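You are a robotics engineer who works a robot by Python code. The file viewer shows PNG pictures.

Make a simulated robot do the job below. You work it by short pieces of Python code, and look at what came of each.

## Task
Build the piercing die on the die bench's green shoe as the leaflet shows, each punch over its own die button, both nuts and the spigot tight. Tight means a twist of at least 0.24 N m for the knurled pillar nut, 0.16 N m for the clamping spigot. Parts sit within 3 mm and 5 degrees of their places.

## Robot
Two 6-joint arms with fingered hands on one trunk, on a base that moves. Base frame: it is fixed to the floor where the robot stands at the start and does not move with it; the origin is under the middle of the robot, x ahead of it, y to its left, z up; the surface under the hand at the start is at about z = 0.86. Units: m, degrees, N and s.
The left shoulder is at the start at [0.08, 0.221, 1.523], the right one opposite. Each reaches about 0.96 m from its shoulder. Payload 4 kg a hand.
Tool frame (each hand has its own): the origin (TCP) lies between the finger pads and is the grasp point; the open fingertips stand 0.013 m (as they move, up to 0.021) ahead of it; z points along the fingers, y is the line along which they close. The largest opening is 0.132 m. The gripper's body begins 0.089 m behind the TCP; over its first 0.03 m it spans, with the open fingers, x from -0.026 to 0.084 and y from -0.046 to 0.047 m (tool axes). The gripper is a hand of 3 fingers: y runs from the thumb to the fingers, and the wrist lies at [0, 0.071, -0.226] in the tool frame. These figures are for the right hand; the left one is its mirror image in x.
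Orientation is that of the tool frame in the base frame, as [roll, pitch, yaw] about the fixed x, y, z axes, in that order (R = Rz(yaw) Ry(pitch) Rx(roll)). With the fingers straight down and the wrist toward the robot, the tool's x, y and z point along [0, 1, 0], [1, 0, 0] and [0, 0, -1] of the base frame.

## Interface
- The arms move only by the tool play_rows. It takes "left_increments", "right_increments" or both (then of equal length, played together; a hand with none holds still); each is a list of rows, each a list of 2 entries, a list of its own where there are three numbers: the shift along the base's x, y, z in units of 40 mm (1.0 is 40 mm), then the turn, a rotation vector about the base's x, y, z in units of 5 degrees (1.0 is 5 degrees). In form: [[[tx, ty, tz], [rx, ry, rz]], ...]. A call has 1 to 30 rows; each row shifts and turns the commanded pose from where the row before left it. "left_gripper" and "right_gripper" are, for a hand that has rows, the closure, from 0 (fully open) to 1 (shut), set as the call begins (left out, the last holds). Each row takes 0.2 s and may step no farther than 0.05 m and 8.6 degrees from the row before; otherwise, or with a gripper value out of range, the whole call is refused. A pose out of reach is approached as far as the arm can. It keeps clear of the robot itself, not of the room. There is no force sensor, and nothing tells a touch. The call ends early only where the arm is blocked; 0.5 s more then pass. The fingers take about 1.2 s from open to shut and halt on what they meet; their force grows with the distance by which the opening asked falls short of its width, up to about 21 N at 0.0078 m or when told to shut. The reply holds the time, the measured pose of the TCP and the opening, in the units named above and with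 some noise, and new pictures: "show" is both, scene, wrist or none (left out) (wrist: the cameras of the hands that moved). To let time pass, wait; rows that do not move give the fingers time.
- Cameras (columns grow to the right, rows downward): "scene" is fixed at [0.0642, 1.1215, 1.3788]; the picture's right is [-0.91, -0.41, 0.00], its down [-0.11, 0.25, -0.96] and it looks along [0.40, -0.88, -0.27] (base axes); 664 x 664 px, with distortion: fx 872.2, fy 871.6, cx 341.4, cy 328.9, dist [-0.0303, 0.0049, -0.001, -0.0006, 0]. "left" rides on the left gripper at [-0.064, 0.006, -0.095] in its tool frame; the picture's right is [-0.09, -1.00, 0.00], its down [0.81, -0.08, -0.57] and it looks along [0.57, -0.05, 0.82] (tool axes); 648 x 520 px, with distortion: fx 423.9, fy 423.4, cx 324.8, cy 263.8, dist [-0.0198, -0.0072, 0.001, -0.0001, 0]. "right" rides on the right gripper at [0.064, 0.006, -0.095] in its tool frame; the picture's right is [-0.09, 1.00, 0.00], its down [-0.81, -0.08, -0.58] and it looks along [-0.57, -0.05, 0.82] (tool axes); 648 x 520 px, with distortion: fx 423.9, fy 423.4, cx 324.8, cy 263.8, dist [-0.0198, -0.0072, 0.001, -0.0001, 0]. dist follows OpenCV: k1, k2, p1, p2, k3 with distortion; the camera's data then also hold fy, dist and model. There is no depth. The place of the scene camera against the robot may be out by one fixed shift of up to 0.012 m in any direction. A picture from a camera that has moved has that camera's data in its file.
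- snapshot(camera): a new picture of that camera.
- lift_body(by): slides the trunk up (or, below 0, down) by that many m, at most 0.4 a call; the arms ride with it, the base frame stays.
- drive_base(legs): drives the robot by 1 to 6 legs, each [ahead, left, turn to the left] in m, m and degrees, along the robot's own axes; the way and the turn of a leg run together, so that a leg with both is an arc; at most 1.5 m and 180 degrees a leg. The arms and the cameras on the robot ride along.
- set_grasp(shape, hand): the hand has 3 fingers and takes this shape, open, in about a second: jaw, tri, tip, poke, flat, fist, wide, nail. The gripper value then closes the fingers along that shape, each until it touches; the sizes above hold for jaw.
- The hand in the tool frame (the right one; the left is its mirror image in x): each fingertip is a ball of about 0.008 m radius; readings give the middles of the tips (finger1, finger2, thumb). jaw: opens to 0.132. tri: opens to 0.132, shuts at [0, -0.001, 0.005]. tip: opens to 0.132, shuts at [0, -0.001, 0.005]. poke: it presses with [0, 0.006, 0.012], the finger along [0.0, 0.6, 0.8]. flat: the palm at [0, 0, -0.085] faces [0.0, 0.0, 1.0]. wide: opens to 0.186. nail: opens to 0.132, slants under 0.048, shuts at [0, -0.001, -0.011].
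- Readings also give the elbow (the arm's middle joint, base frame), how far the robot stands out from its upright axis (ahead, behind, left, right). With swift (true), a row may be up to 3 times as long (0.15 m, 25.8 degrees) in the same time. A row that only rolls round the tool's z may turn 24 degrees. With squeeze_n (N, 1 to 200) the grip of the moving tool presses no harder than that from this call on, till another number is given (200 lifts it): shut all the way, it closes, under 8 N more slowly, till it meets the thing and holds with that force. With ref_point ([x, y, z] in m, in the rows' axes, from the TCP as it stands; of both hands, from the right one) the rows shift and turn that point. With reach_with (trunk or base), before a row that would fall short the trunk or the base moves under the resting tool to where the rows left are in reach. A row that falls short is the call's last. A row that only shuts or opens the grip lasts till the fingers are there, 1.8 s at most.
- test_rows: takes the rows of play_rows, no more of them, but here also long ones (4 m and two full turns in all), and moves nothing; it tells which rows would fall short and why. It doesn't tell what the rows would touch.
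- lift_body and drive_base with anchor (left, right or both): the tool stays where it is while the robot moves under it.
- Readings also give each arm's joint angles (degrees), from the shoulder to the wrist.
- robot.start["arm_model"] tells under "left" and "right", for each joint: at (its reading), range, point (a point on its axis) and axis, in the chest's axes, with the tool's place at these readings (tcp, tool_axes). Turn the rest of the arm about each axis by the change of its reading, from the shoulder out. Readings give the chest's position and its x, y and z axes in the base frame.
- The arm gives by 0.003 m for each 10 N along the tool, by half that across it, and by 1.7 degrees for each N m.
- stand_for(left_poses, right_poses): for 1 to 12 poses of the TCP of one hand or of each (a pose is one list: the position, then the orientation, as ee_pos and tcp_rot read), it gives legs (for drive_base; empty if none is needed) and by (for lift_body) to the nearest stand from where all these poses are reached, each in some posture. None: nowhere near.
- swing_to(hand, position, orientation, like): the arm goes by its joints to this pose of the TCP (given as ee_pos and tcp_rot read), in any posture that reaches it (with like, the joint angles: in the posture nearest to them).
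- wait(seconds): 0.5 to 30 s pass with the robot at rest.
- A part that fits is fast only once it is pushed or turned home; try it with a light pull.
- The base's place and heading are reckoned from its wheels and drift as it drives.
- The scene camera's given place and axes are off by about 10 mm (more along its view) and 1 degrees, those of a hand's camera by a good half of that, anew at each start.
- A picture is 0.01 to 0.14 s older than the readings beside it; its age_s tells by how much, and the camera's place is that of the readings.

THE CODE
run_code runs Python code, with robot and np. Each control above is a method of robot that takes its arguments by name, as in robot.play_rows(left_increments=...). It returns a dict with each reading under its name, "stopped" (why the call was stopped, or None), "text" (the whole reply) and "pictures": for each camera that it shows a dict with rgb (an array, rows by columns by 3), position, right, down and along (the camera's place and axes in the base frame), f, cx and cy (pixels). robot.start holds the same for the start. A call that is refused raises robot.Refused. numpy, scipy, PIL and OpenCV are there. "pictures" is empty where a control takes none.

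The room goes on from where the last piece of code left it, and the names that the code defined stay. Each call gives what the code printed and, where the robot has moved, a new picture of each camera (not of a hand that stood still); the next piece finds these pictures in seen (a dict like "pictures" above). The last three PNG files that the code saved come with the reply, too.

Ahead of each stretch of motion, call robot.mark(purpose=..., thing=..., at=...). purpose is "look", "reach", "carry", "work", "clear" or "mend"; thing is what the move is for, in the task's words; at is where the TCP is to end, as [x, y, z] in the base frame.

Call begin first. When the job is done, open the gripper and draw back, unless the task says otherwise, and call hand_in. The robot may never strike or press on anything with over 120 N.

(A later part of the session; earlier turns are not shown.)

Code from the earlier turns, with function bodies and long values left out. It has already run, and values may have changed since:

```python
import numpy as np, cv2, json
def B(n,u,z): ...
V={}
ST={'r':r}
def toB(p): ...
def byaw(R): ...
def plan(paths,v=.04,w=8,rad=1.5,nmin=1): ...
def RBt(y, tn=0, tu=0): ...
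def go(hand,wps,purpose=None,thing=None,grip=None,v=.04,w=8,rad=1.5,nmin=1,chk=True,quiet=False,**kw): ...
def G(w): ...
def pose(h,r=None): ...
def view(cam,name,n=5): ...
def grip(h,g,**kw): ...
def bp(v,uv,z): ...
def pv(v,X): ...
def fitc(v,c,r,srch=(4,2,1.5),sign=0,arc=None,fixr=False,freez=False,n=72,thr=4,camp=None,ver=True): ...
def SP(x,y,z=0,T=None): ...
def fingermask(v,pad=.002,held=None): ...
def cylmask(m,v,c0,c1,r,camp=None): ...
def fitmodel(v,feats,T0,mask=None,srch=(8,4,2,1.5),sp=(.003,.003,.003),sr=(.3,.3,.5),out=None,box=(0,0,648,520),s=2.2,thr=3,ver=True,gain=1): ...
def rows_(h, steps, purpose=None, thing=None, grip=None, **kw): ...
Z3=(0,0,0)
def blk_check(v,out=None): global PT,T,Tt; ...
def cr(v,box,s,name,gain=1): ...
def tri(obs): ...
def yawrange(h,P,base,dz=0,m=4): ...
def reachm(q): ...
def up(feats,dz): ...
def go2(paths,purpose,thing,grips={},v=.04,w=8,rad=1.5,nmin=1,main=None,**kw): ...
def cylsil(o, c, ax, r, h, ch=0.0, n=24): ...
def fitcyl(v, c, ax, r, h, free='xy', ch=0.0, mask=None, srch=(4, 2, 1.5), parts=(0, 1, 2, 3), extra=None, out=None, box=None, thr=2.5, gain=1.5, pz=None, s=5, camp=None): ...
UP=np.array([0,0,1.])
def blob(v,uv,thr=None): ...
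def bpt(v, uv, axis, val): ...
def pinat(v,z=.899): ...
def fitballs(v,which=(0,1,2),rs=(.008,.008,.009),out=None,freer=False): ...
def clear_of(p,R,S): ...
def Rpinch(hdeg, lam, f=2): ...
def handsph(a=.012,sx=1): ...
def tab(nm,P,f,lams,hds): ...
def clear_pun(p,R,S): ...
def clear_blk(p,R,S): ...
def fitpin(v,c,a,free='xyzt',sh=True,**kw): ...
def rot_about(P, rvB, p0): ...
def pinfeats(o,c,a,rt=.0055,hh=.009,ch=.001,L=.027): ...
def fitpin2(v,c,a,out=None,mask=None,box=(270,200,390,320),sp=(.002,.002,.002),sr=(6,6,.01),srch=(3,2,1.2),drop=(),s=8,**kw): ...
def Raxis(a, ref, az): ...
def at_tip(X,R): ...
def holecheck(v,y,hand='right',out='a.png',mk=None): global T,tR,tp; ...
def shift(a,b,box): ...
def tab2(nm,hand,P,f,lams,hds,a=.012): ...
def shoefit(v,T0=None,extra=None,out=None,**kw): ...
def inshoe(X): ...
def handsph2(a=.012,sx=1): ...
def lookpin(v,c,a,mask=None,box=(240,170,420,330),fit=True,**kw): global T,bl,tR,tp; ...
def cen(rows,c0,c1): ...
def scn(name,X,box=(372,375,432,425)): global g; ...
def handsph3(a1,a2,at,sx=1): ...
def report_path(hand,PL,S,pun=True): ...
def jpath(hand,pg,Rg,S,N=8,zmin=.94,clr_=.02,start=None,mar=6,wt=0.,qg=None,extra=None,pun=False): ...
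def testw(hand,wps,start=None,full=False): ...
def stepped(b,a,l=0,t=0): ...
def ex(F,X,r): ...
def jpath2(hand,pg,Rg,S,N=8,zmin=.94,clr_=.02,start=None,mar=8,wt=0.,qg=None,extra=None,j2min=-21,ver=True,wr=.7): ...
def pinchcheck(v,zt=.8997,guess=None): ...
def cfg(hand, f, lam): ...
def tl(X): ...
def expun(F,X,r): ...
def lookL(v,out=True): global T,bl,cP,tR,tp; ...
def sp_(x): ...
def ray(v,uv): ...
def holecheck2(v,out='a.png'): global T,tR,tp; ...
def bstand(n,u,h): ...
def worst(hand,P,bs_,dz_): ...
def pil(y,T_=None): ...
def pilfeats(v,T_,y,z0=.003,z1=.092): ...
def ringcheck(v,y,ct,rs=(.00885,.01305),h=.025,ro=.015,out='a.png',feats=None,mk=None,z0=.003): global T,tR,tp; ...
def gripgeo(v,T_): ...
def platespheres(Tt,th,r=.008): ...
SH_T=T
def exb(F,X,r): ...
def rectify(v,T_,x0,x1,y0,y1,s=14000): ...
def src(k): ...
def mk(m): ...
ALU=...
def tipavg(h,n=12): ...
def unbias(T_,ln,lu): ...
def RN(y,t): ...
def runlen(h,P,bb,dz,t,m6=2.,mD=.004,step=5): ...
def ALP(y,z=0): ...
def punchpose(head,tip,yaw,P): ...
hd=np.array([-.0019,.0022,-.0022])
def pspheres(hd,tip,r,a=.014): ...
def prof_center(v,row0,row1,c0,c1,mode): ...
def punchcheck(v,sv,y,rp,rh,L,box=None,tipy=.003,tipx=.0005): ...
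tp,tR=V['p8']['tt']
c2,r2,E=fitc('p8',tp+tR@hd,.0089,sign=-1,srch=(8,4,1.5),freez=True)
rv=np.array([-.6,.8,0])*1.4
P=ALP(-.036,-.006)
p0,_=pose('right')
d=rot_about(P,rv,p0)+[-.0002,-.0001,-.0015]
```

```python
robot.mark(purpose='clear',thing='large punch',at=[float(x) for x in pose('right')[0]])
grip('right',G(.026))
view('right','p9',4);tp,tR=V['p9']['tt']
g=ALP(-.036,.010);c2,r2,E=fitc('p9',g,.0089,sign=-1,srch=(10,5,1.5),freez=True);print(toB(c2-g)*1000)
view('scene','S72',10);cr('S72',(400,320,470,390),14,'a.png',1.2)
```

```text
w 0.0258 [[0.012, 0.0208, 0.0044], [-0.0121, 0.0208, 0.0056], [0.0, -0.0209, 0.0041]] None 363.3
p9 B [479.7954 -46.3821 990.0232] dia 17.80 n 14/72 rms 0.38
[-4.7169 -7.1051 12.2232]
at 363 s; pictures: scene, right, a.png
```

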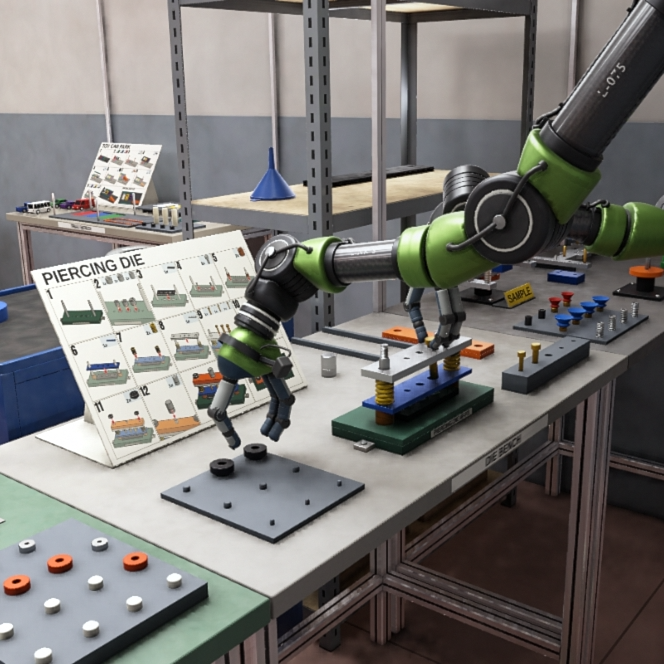

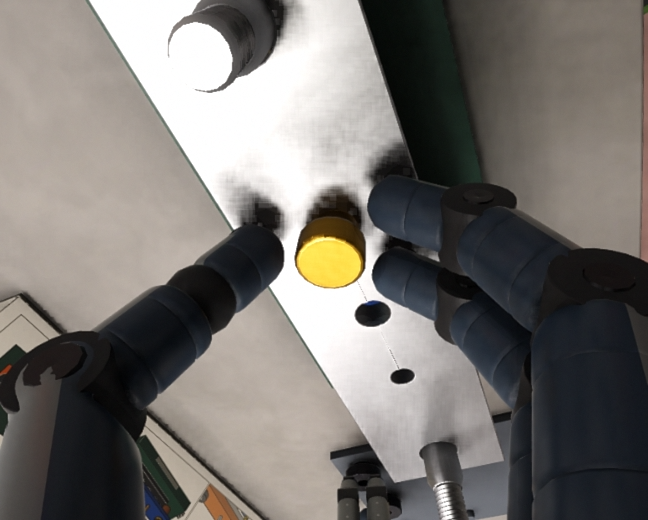

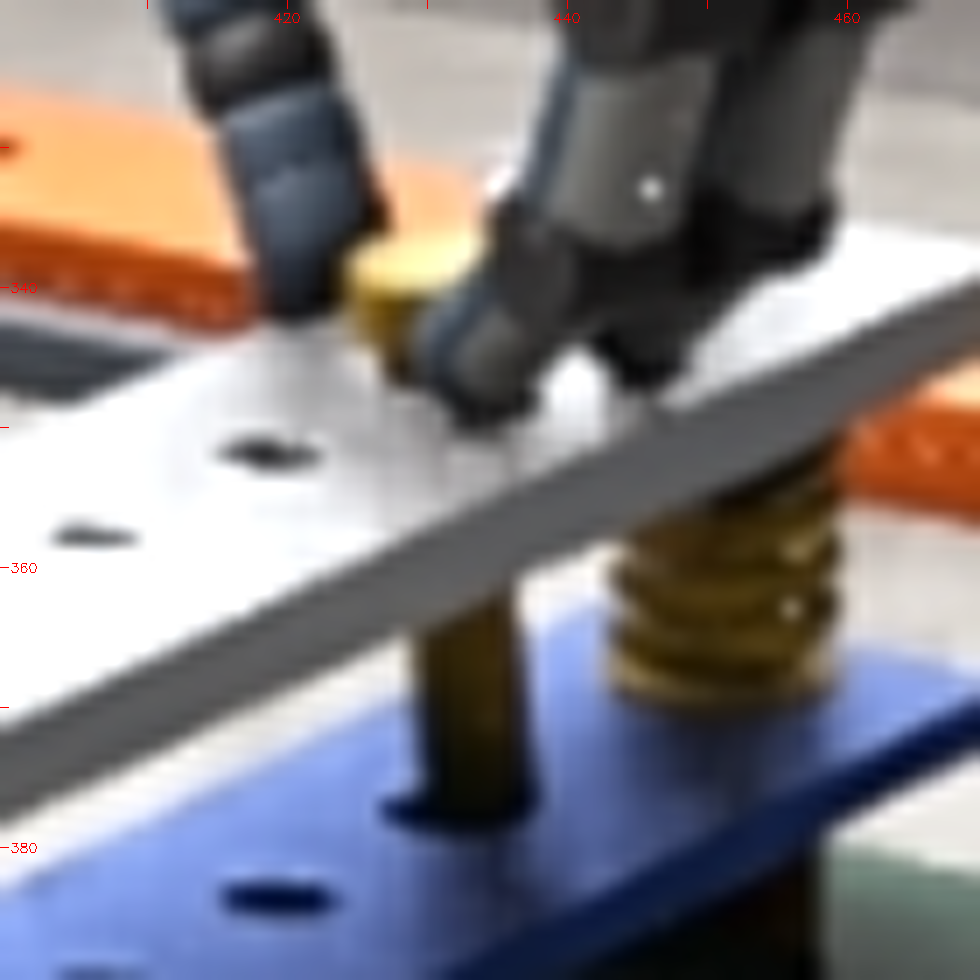

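```python
v='p9';tp,tR=V[v]['tt']
m=fingermask(v);cylmask(m,v,SP(0,.095,.083,SH_T),pil(.095,SH_T),.009);cylmask(m,v,SP(0,-.095,.083,SH_T),pil(-.095,SH_T),.0095);cylmask(m,v,ALP(-.036),ALP(-.036,.015),.014)
AT=fitmodel(v,ALU,(ALP(0)+B(.0015,.001,0),SH_T[1]),m,sr=(.3,.3,.5),sp=(.003,.003,.001),out='b.png');hole=AT[0]+AT[1]@[0,-.036,0];print('hole tool',tR.T@(hole-tp)*1000,toB(hole))
for h in(.012,.0135,.015):
    c2,r2,E=fitc(v,bp(v,(330,262),AT[0][2]+h),.0089,sign=0,srch=(4,2,1.5),ver=False);print(h,'dia %.2f'%(r2*2000),'head-hole B',toB(c2-hole)*1000,'tool',tR.T@(c2-tp)*1000,'scene d',pv('S72',c2[None])-pv('S72',hole[None]))
cr(v,(270,170,400,310),7,'a.png',1.0)
```

```text
p9 shift mm [ 0.4469 -0.2676  0.5245] rot deg [ 0.4376  0.2455 -0.0196]
    [('c[ 0. 95.  0.]', 9, 9, -0.59), ('c[ 0. 36.  0.]', 48, 48, 0.08), ('c[0 0 0]', 37, 37, -0.26), ('l[-28.   0.   0.]', 7, 8, -0.02), ('l[28.  0.  0.]', 40, 40, 0.11), ('l[  0. 115.   0.]', 4, 4, -0.11)]
hole tool [-1.6318  2.189  16.746 ] [ 0.4864 -0.0386  0.968 ]
0.012 dia 18.26 head-hole B [ 2.8288  1.5815 12.2749] tool [-4.2488  0.0265  4.5128] scene d [[-1.9545 -7.4733]]
0.0135 dia 17.97 head-hole B [ 2.3912  0.5804 13.7749] tool [-3.1878  0.127   2.9936] scene d [[-1.3778 -8.4904]]
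0.015 dia 19.09 head-hole B [ 0.8826 -0.4401 15.2749] tool [-1.7694  1.2371  1.4695] scene d [[-0.2087 -9.4053]]
at 363 s; pictures: b.png, a.png
```

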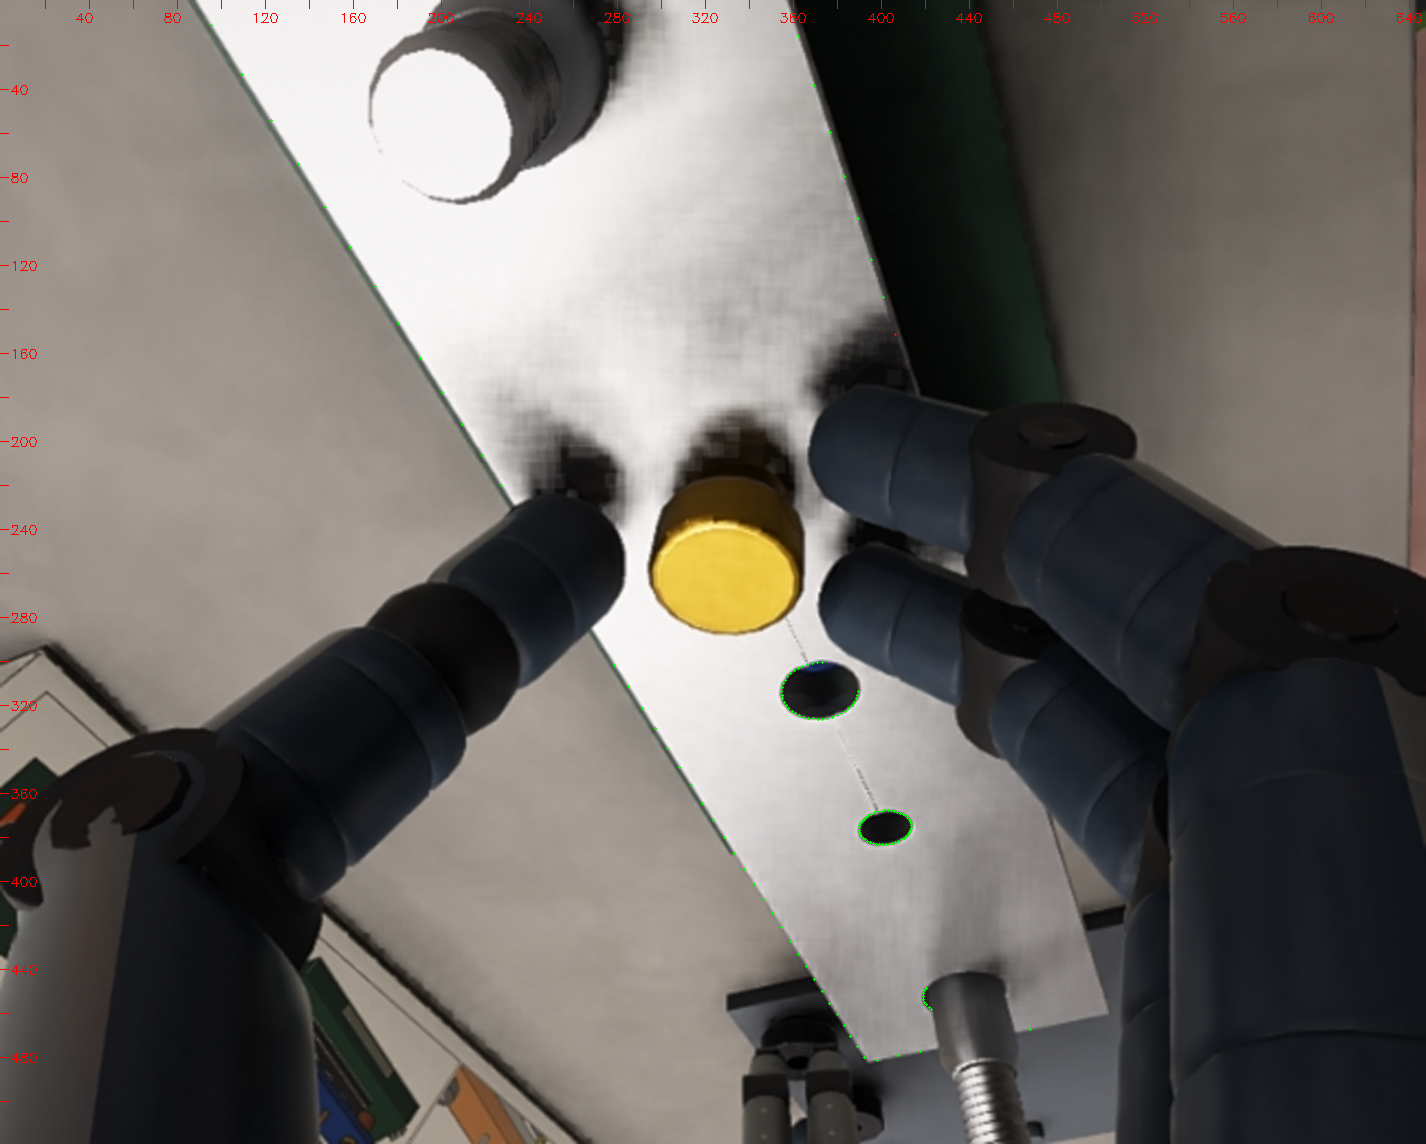

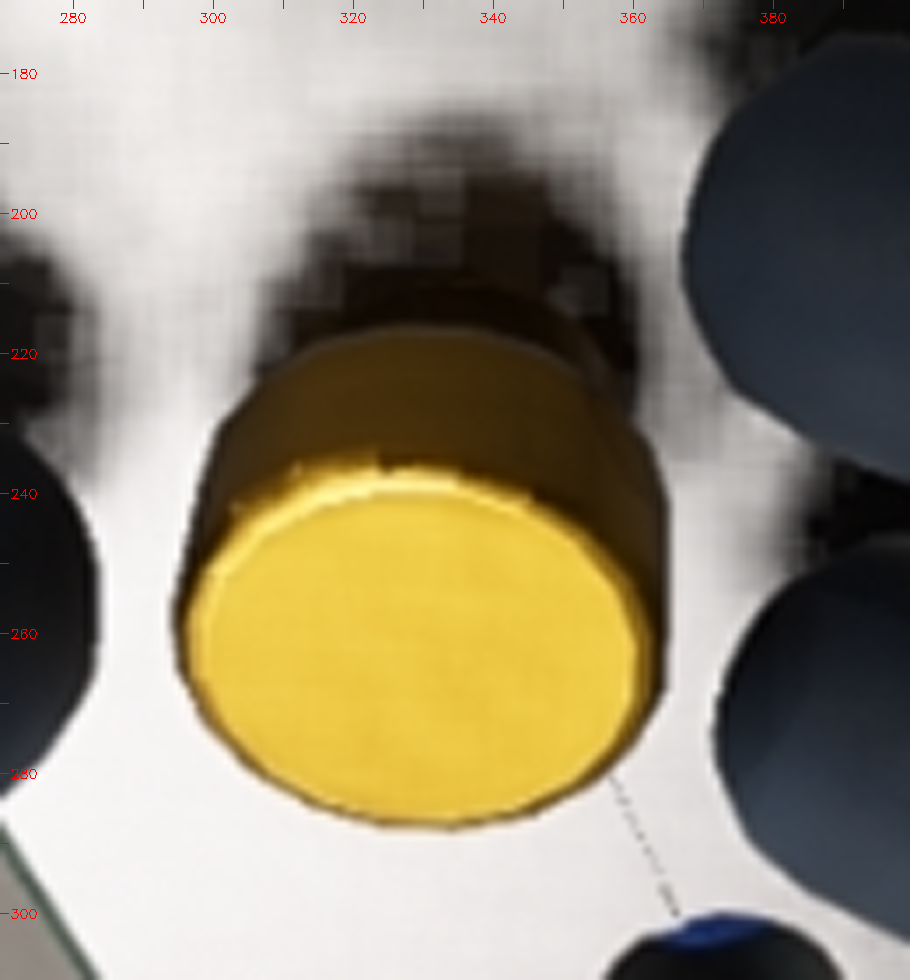

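```python
d=toB(tR@np.array([-.0013,.0005,0]));d[2]=0
rows_('right',[(d,Z3),(Z3,Z3),(Z3,Z3),(Z3,Z3)],'mend','large punch',grip=G(.0145),squeeze_n=3)
print(ST['r']['right_fingertips'])
view('right','p10',4);view('scene','S73',10);cr('S73',(400,320,470,390),14,'a.png',1.2);cr('p10',(270,170,400,310),7,'b.png',1.0)
```

```text
cmd [-0.0626  1.3912  0.    ] moved [ 2.5488  2.3224 -0.8   ] now [489.7797 -38.8556 983.4   ] w 0.0194 t 364.3 None
[[0.0118, 0.0159, 0.0045], [-0.0122, 0.0145, 0.0032], [0.0, -0.0167, 0.0035]]
at 364 s; pictures: scene, right, a.png, b.png
```

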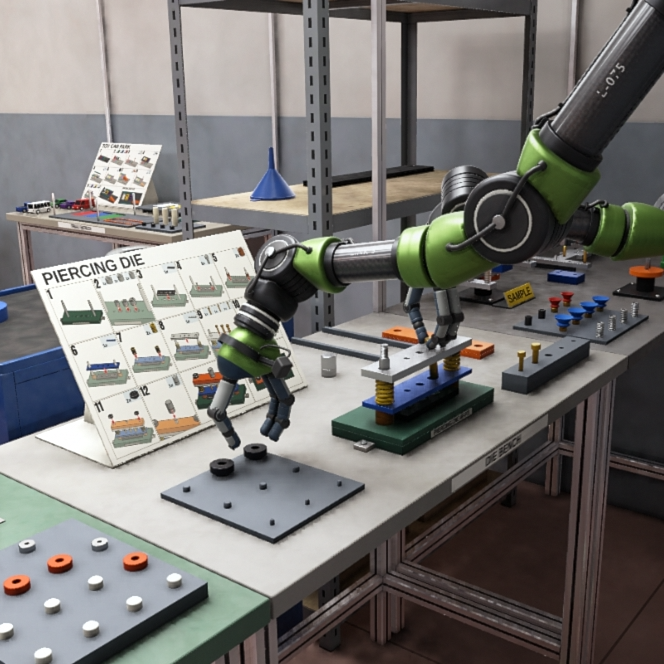

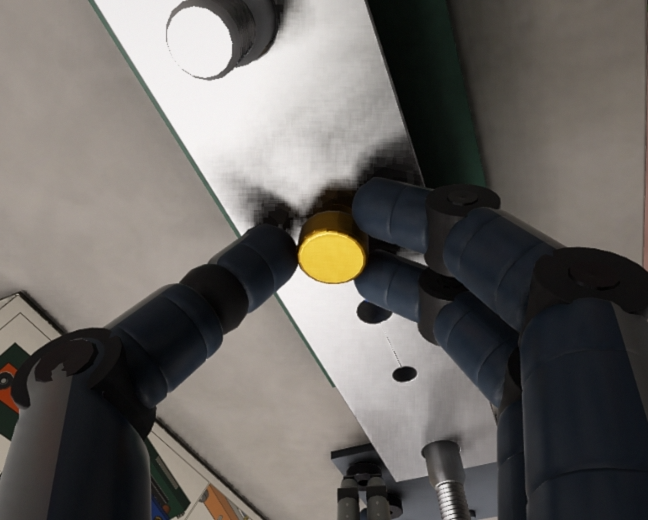

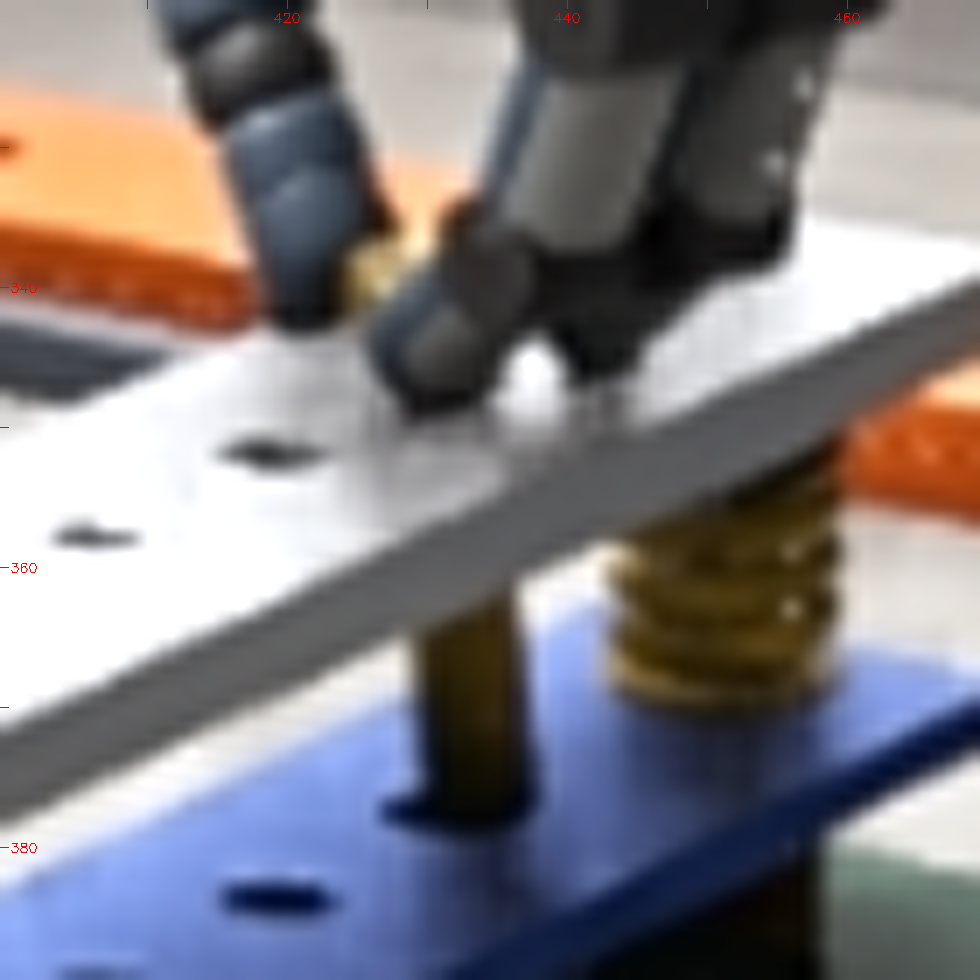

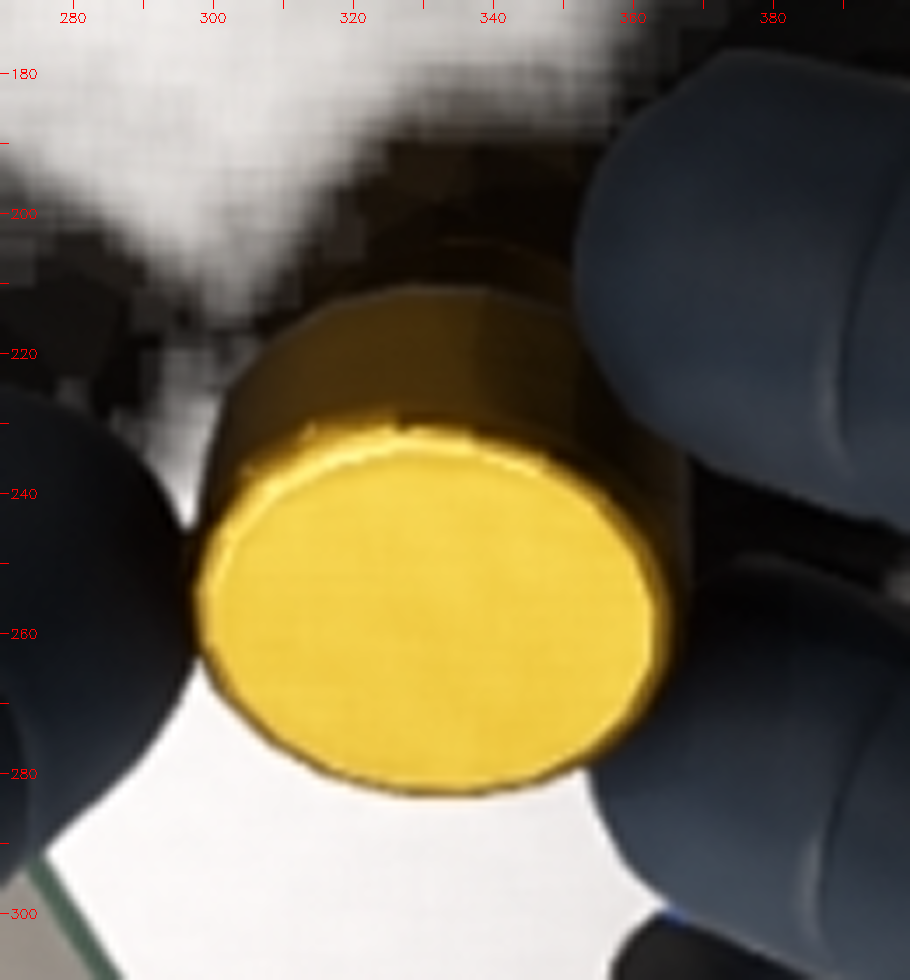

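```python
def headhole(v,y,rf,hs=(.0125,.0135),uv=None):
    global AT,tp,tR
    tp,tR=V[v]['tt']
    m=fingermask(v);cylmask(m,v,SP(0,.095,.083,SH_T),pil(.095,SH_T),.0095);cylmask(m,v,SP(0,-.095,.083,SH_T),pil(-.095,SH_T),.0095)
    for yy in PLACED+[y]: cylmask(m,v,ALP(yy),ALP(yy,.015),.014)
    AT=fitmodel(v,ALU,AT,m,sr=(.3,.3,.5),sp=(.003,.003,.001),ver=False);hole=AT[0]+AT[1]@[0,y,0];print('hole tool',tR.T@(hole-tp)*1000,toB(hole),'tool z',toB(tR[:,2]),'byaw',byaw(tR))
    for h in hs:
        g=hole+UP*h if uv is None else bp(v,uv,hole[2]+h)
        c2,r2,E=fitc(v,g,rf,sign=0,srch=(4,2,1.5) if uv else (8,4,1.5),ver=False);print(h,'dia %.2f'%(r2*2000),'head-hole B',toB(c2-hole)*1000,'tool',tR.T@(c2-tp)*1000)
    return hole
PLACED=[]
hole=headhole('p10',-.036,.0089,uv=(332,257))
```

```text
hole tool [ 0.2067  3.0178 16.1418] [ 0.4862 -0.0376  0.9676] tool z [ 0.0046  0.0159 -0.9999] byaw 251.65420135766624
0.0125 dia 18.31 head-hole B [ 2.6062  1.2214 12.5   ] tool [-1.979   0.9365  3.6748]
0.0135 dia 18.12 head-hole B [ 2.3211  0.5775 13.5   ] tool [-1.2946  1.0051  2.6634]
at 364 s; pictures: none, as the robot has not moved
```

```python
rows_('right',[((-.0008,-.0002,.0009),Z3),((-.0012,-.0004,0),Z3),((-.001,-.0003,0),Z3),(Z3,Z3),(Z3,Z3)],'mend','large punch',grip=G(.0155),squeeze_n=12)
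print(ST['r']['right_fingertips'])
view('right','p11',4);view('scene','S74',10);cr('S74',(400,320,470,390),14,'a.png',1.2);cr('p11',(270,170,400,310),7,'b.png',1.0)
```

```text
cmd [-3.  -0.9  0.9] moved [-4.3128 -0.8773  0.5   ] now [485.4669 -39.7329 983.9   ] w 0.0152 t 366.0 None
[[0.012, 0.0145, 0.0052], [-0.0115, 0.0152, 0.0052], [-0.0004, -0.0148, 0.0035]]
at 366 s; pictures: scene, right, a.png, b.png
```

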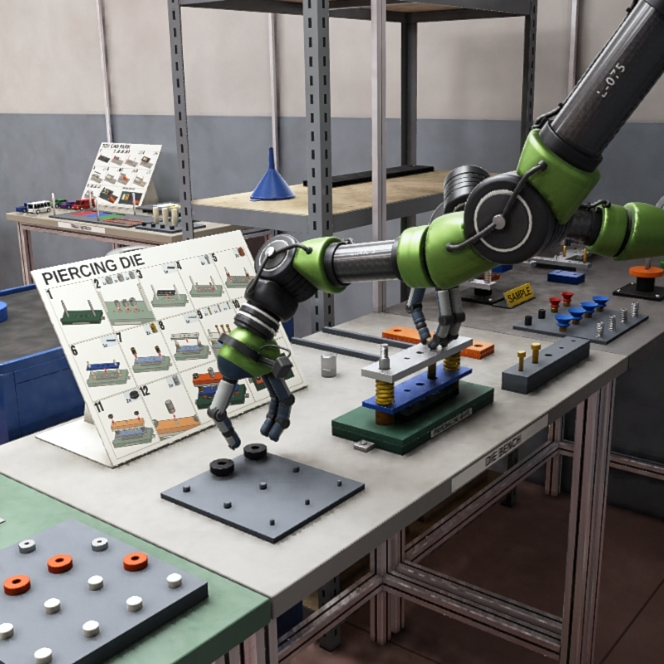

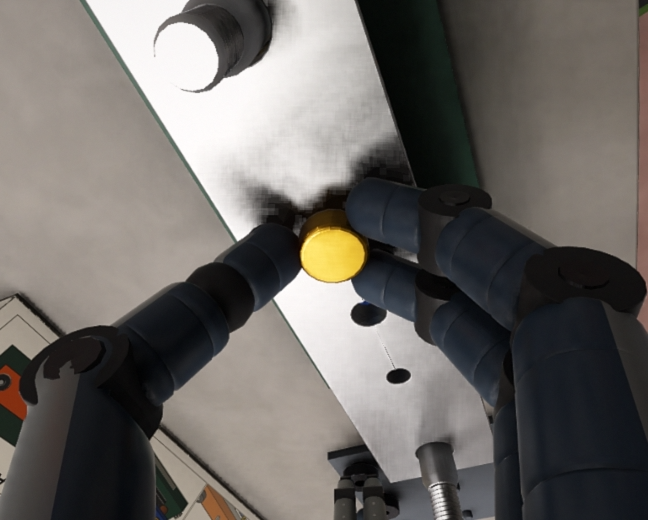

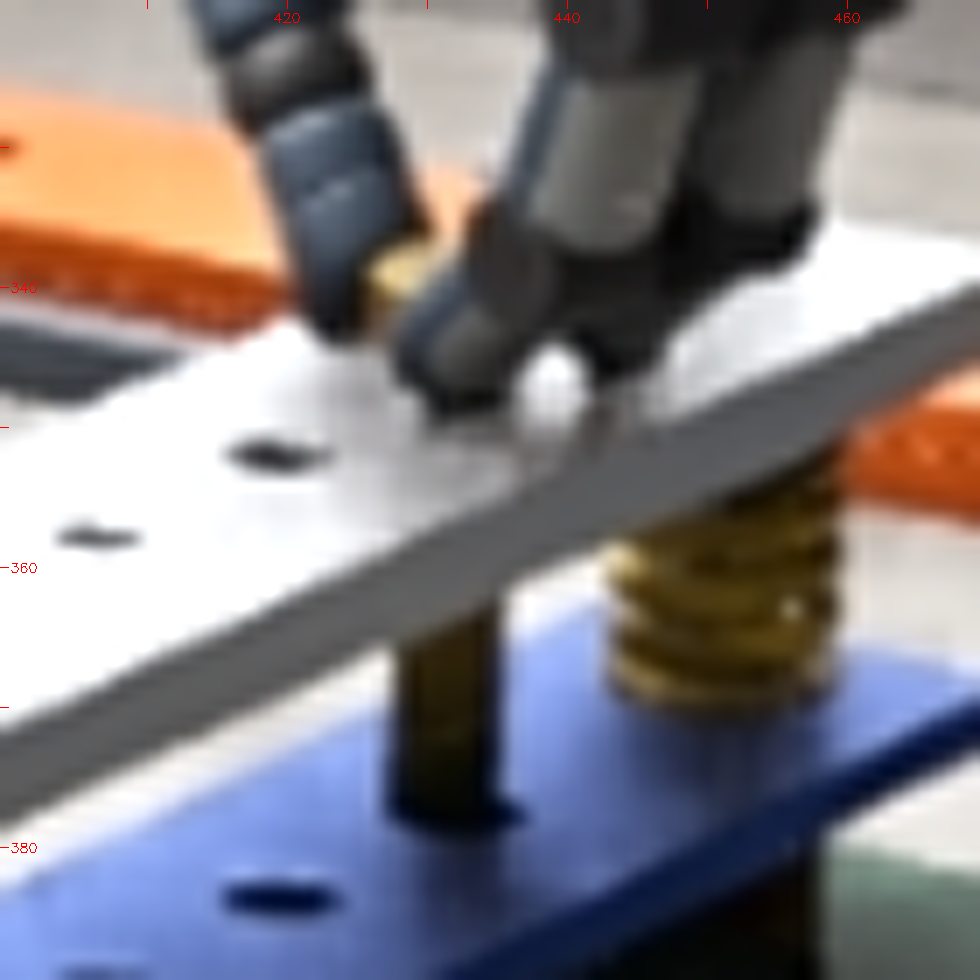

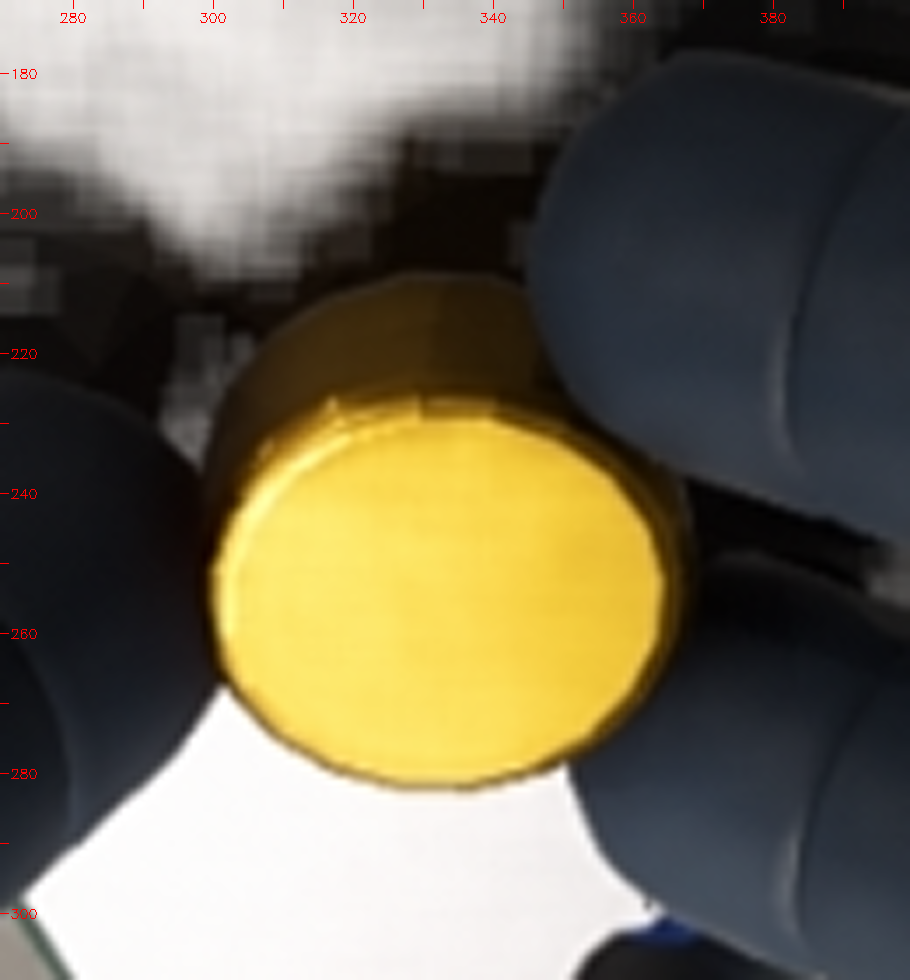

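```python
hole=headhole('p11',-.036,.0089,hs=(.011,.012,.013),uv=(333,254))
rows_('right',[(Z3,Z3),(Z3,Z3),(Z3,Z3)],'mend','large punch',grip=G(.022))
view('right','p12',4);view('scene','S75',10);cr('S75',(400,320,470,390),14,'a.png',1.2);cr('p12',(270,170,400,310),7,'b.png',1.0)
hole=headhole('p12',-.036,.0089,hs=(.010,.011,.013))
```

```text
hole tool [-0.9058  0.9391 16.4573] [ 0.4848 -0.0388  0.9679] tool z [ 0.0031  0.0161 -0.9999] byaw 251.63196752986786
0.011 dia 18.37 head-hole B [ 0.048  1.494 11.   ] tool [-2.5175  1.3875  5.483 ]
0.012 dia 18.19 head-hole B [-0.2221  0.8616 12.    ] tool [-1.8485  1.4467  4.4721]
0.013 dia 18.02 head-hole B [-0.492   0.2296 13.    ] tool [-1.18    1.5058  3.4612]
cmd [0 0 0] moved [-0.2172  0.0532 -0.1   ] now [485.2498 -39.6797 983.8   ] w 0.0208 t 367.4 None
hole tool [-1.038   0.3748 16.4729] [ 0.4851 -0.0388  0.9678] tool z [ 0.0028  0.0158 -0.9999] byaw 251.63285140347074
0.01 dia 18.14 head-hole B [-0.2729 -0.4872 10.    ] tool [-0.6485  0.5038  6.4657]
0.011 dia 18.78 head-hole B [-1.1664 -1.1071 11.    ] tool [0.2054 1.1588 5.4536]
0.013 dia 17.60 head-hole B [-1.1    -2.3178 13.    ] tool [1.3016 0.7191 3.4349]
at 367 s; pictures: scene, right, a.png, b.png
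```

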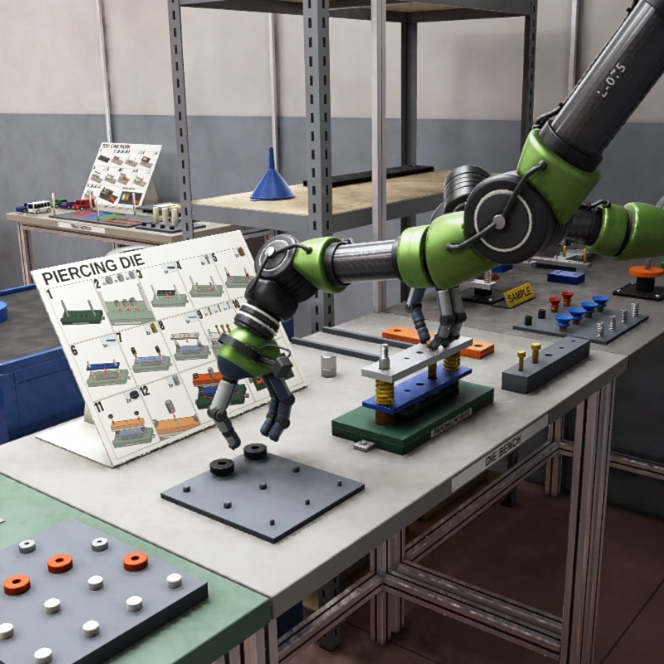

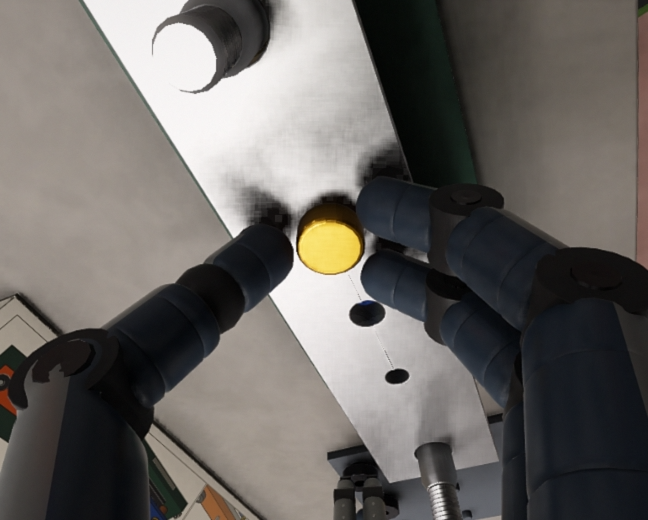

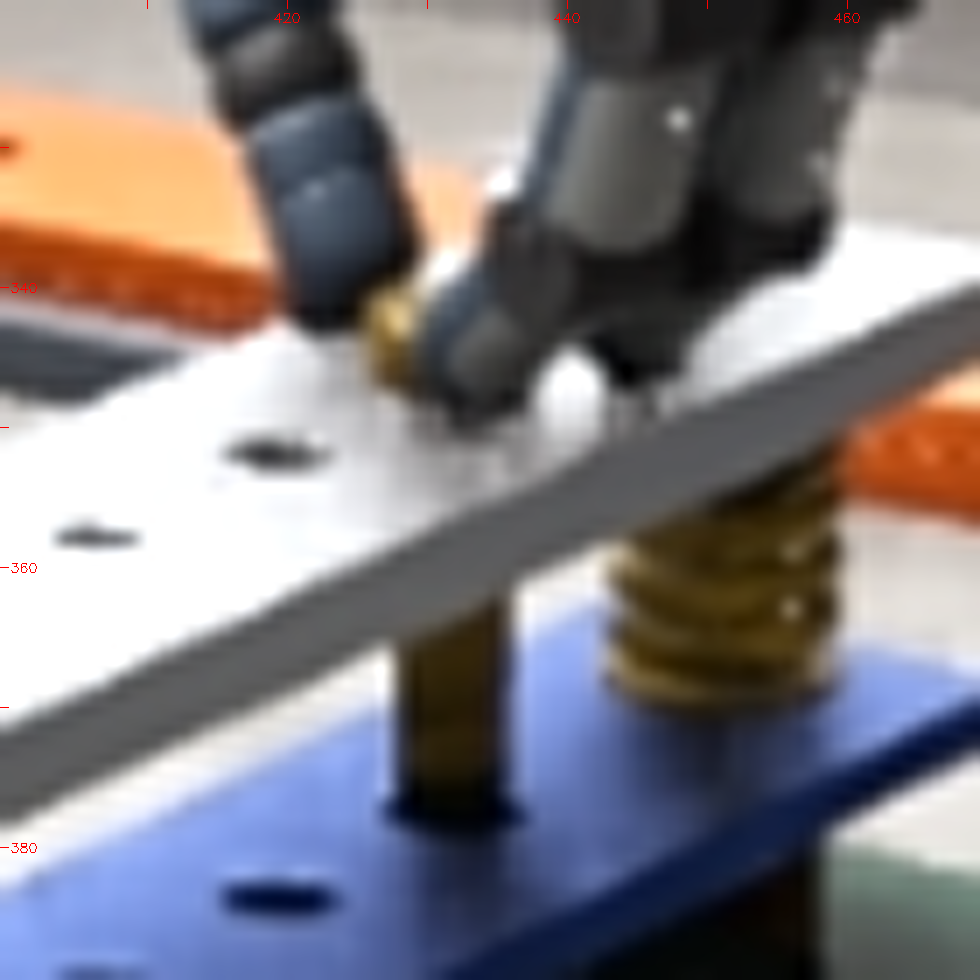

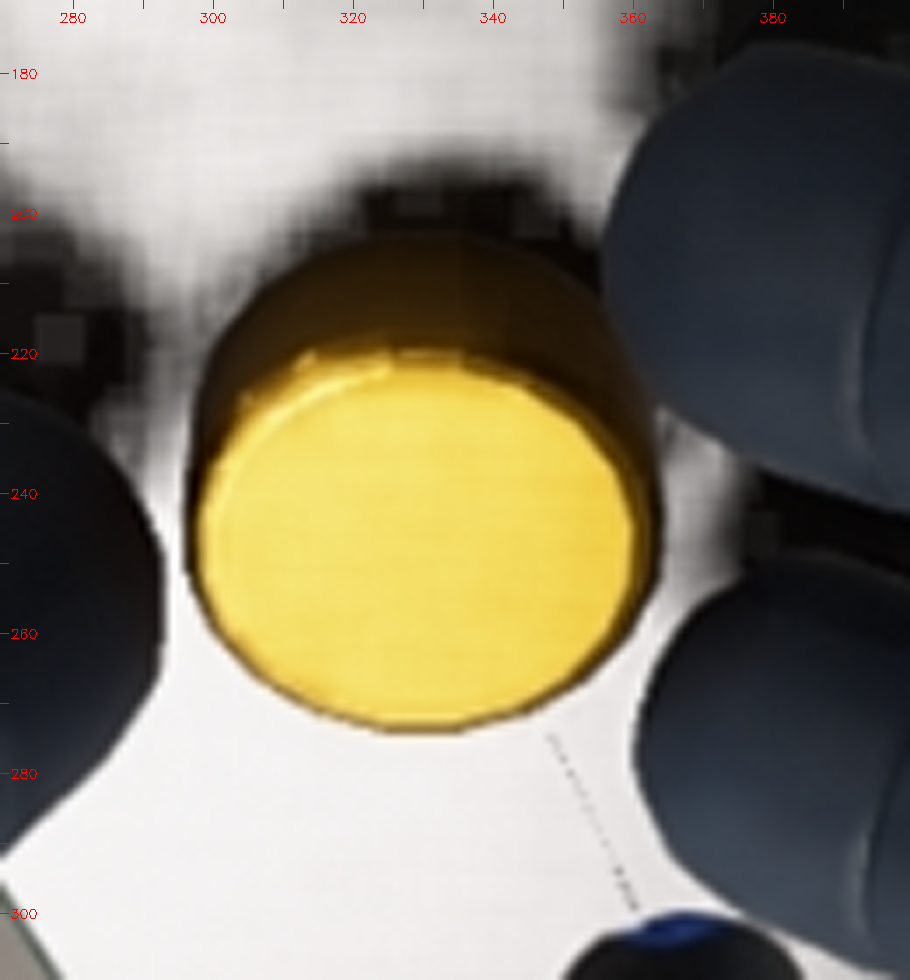

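```python
PLACED=[-.036]
p0,R0_=pose('right');RP=RBt(234);cM=B(.4108,-.2762,.925);tg=cM-RP@np.array([0,.0024,0])+UP*.02
W=[(p0+UP*.035,R0_),(B(.455,-.085,1.04),RBt(247)),(B(.42,-.22,1.01),RBt(239)),(tg+B(0,.004,.02),RP),(tg,RP)]
PL=plan({'right':W},.04,8,1.0);report_path('right',PL,handsph2(.021))
go('right',W,'reach','middle punch',grip=G(.026),v=.04,rad=1.0,squeeze_n=200)
view('right','p13',5);tp,tR=V['p13']['tt']
c,r,E=fitc('p13',cM,.0074,sign=-1,srch=(8,4,1.5));print(tR.T@(c-tp)*1000);cr('p13',(260,130,400,270),7,'a.png',1.0)
view('scene','S76',10);cr('S76',(380,310,480,400),10,'b.png',1.1)
```

```text
right 10 margins [34, 32, 28, 25, 25, 22, 21, 21, 23, 26, 28] end [   8.  -24.    0.  119.  -27.  -65. -135.]
pil [39, 39, 22, 15, 26, 55, 83, 112, 136, 152, 154]
zmin [0.971, 0.988, 1.009, 1.02, 1.019, 1.011, 1.002, 0.988, 0.966, 0.944, 0.932]
pun [174, 180, 173, 155, 128, 101, 80, 63, 41, 22, 11]
max joint step [6. 4. 0. 5. 1. 5. 2.] j6 [-81. -83. -87. -90. -89. -86. -82. -77. -72. -67. -65.]
right B [ 0.4132 -0.2765  0.9455] byaw 234.17 z [ 0.0004  0.0045 -1.    ] w 0.0274 [7.3, -23.5, 0.0, 117.8, -27.2, -64.3, -134.3]
t 370.0 stopped None base [-0.0115, -0.0525, -1.1] chest z 1.5432
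  err mm [0.5077 1.1009 0.533 ] deg [ 0.2458 -0.0773  0.174 ]
p13 B [ 411.8164 -275.5313  925.    ] dia 14.85 n 64/72 rms 0.31
[ 0.1244  1.6866 20.5367]
at 370 s; pictures: scene, right, a.png, b.png
```

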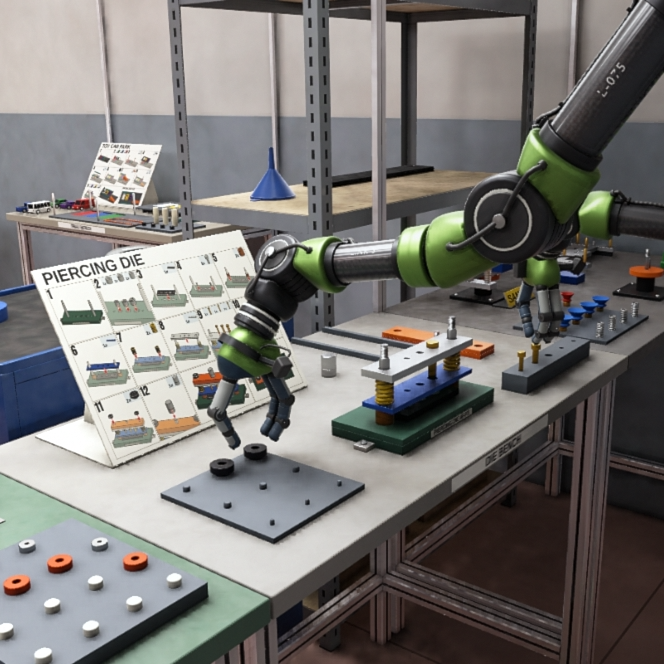

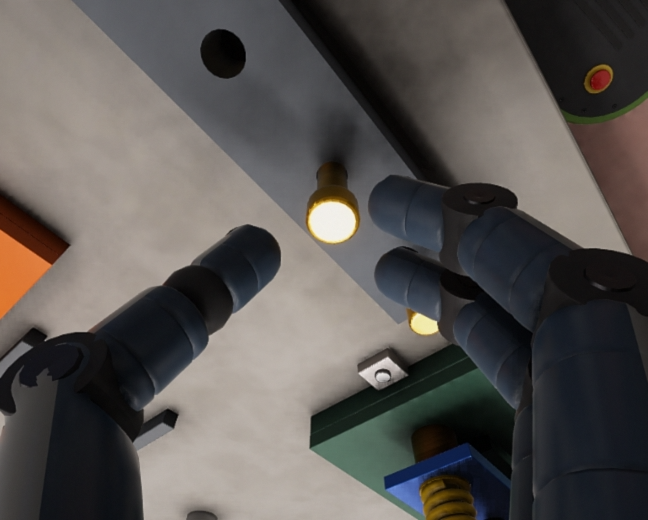

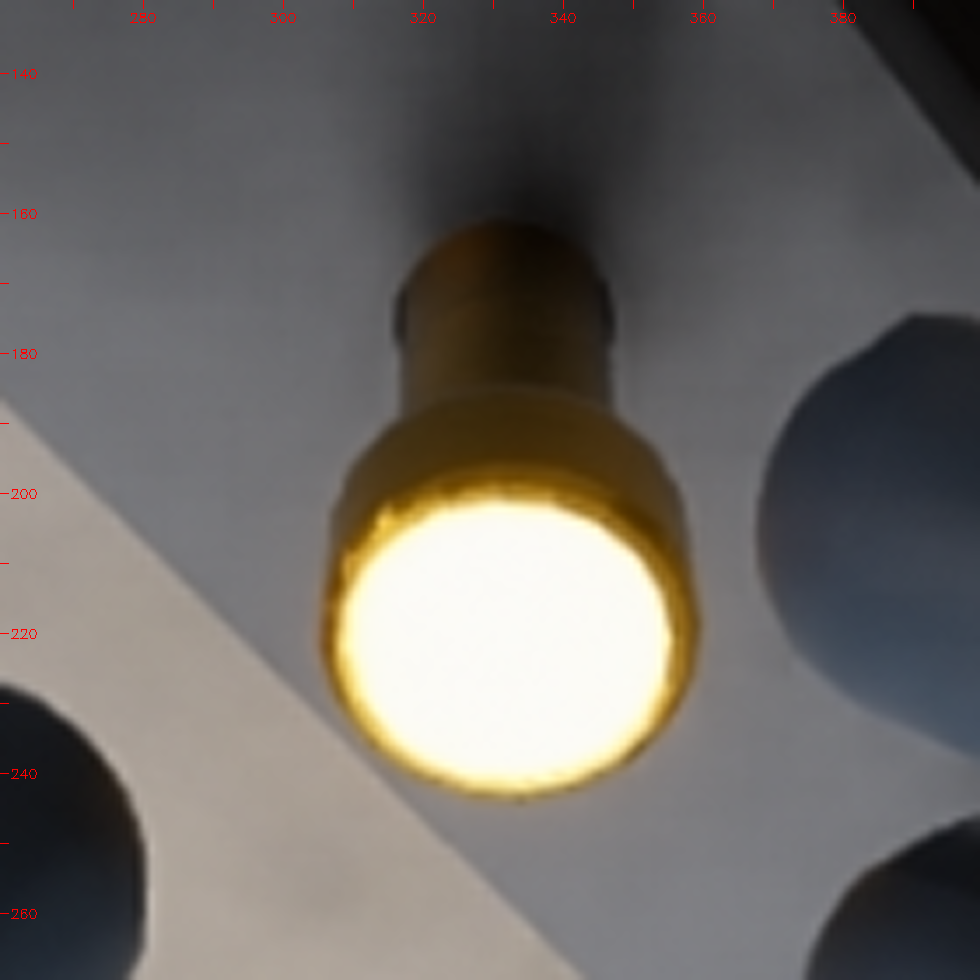

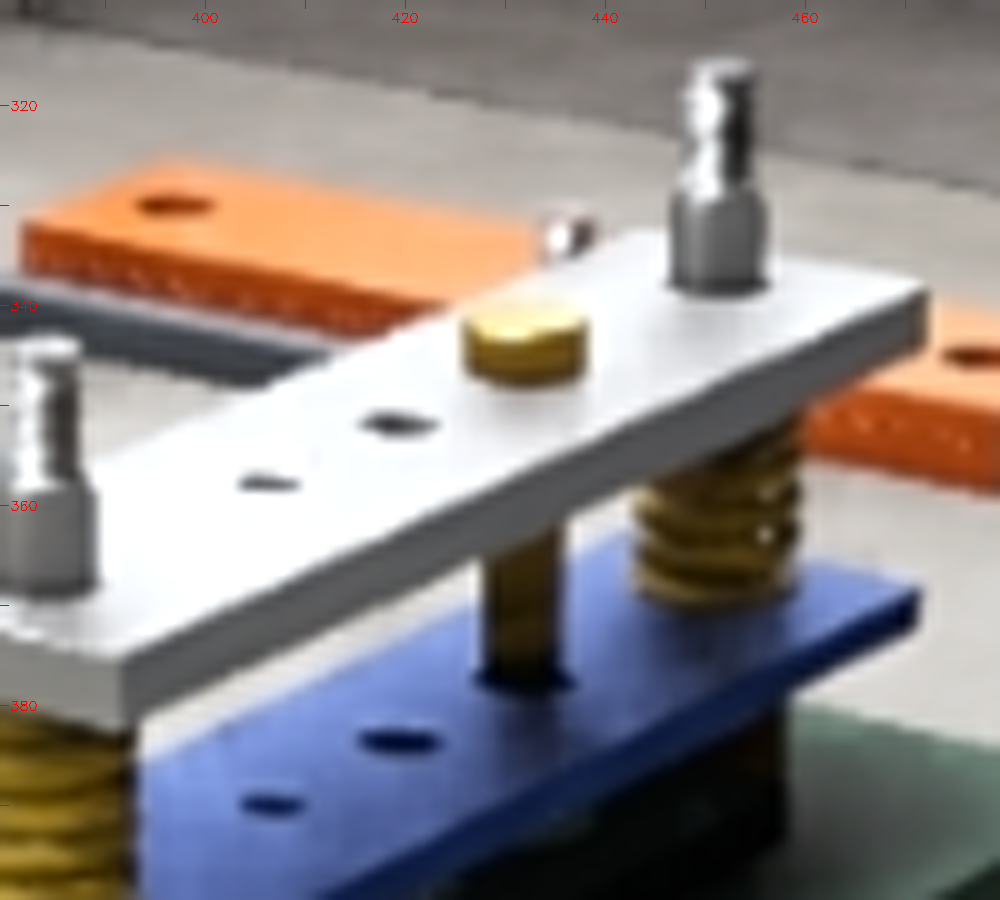

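```python
d=toB(c-tR@np.array([-.0005,.0019,.0003])-tp);print(d)
rows_('right',[(d*[.6,.6,.25],Z3),(d*[.4,.4,.4],Z3),(d*[0,0,.35],Z3)],'reach','middle punch')
view('right','p14',4);tp,tR=V['p14']['tt']
c,r,E=fitc('p14',c,.0074,sign=-1,srch=(8,4,1.5));print(tR.T@(c-tp)*1000)
c_,r,E=fitc('p14',c,.0075,sign=-1,srch=(2,1.5),freez=True);print(tR.T@(c_-tp)*1000)
```

```text
[-0.0002 -0.0005 -0.0202]
cmd [ -0.1852  -0.5404 -20.2394] moved [  0.9307  -1.8395 -23.1   ] now [ 413.2228 -279.1891  922.8   ] w 0.0274 t 371.1 None
p14 B [ 411.5986 -275.7634  925.    ] dia 15.03 n 53/72 rms 0.25
[-1.5176  2.4629 -1.3079]
p14 B [ 411.5228 -275.8505  925.1579] dia 15.00 n 53/72 rms 0.25
[-1.4031  2.4737 -1.4661]
at 371 s; pictures: scene, right
```

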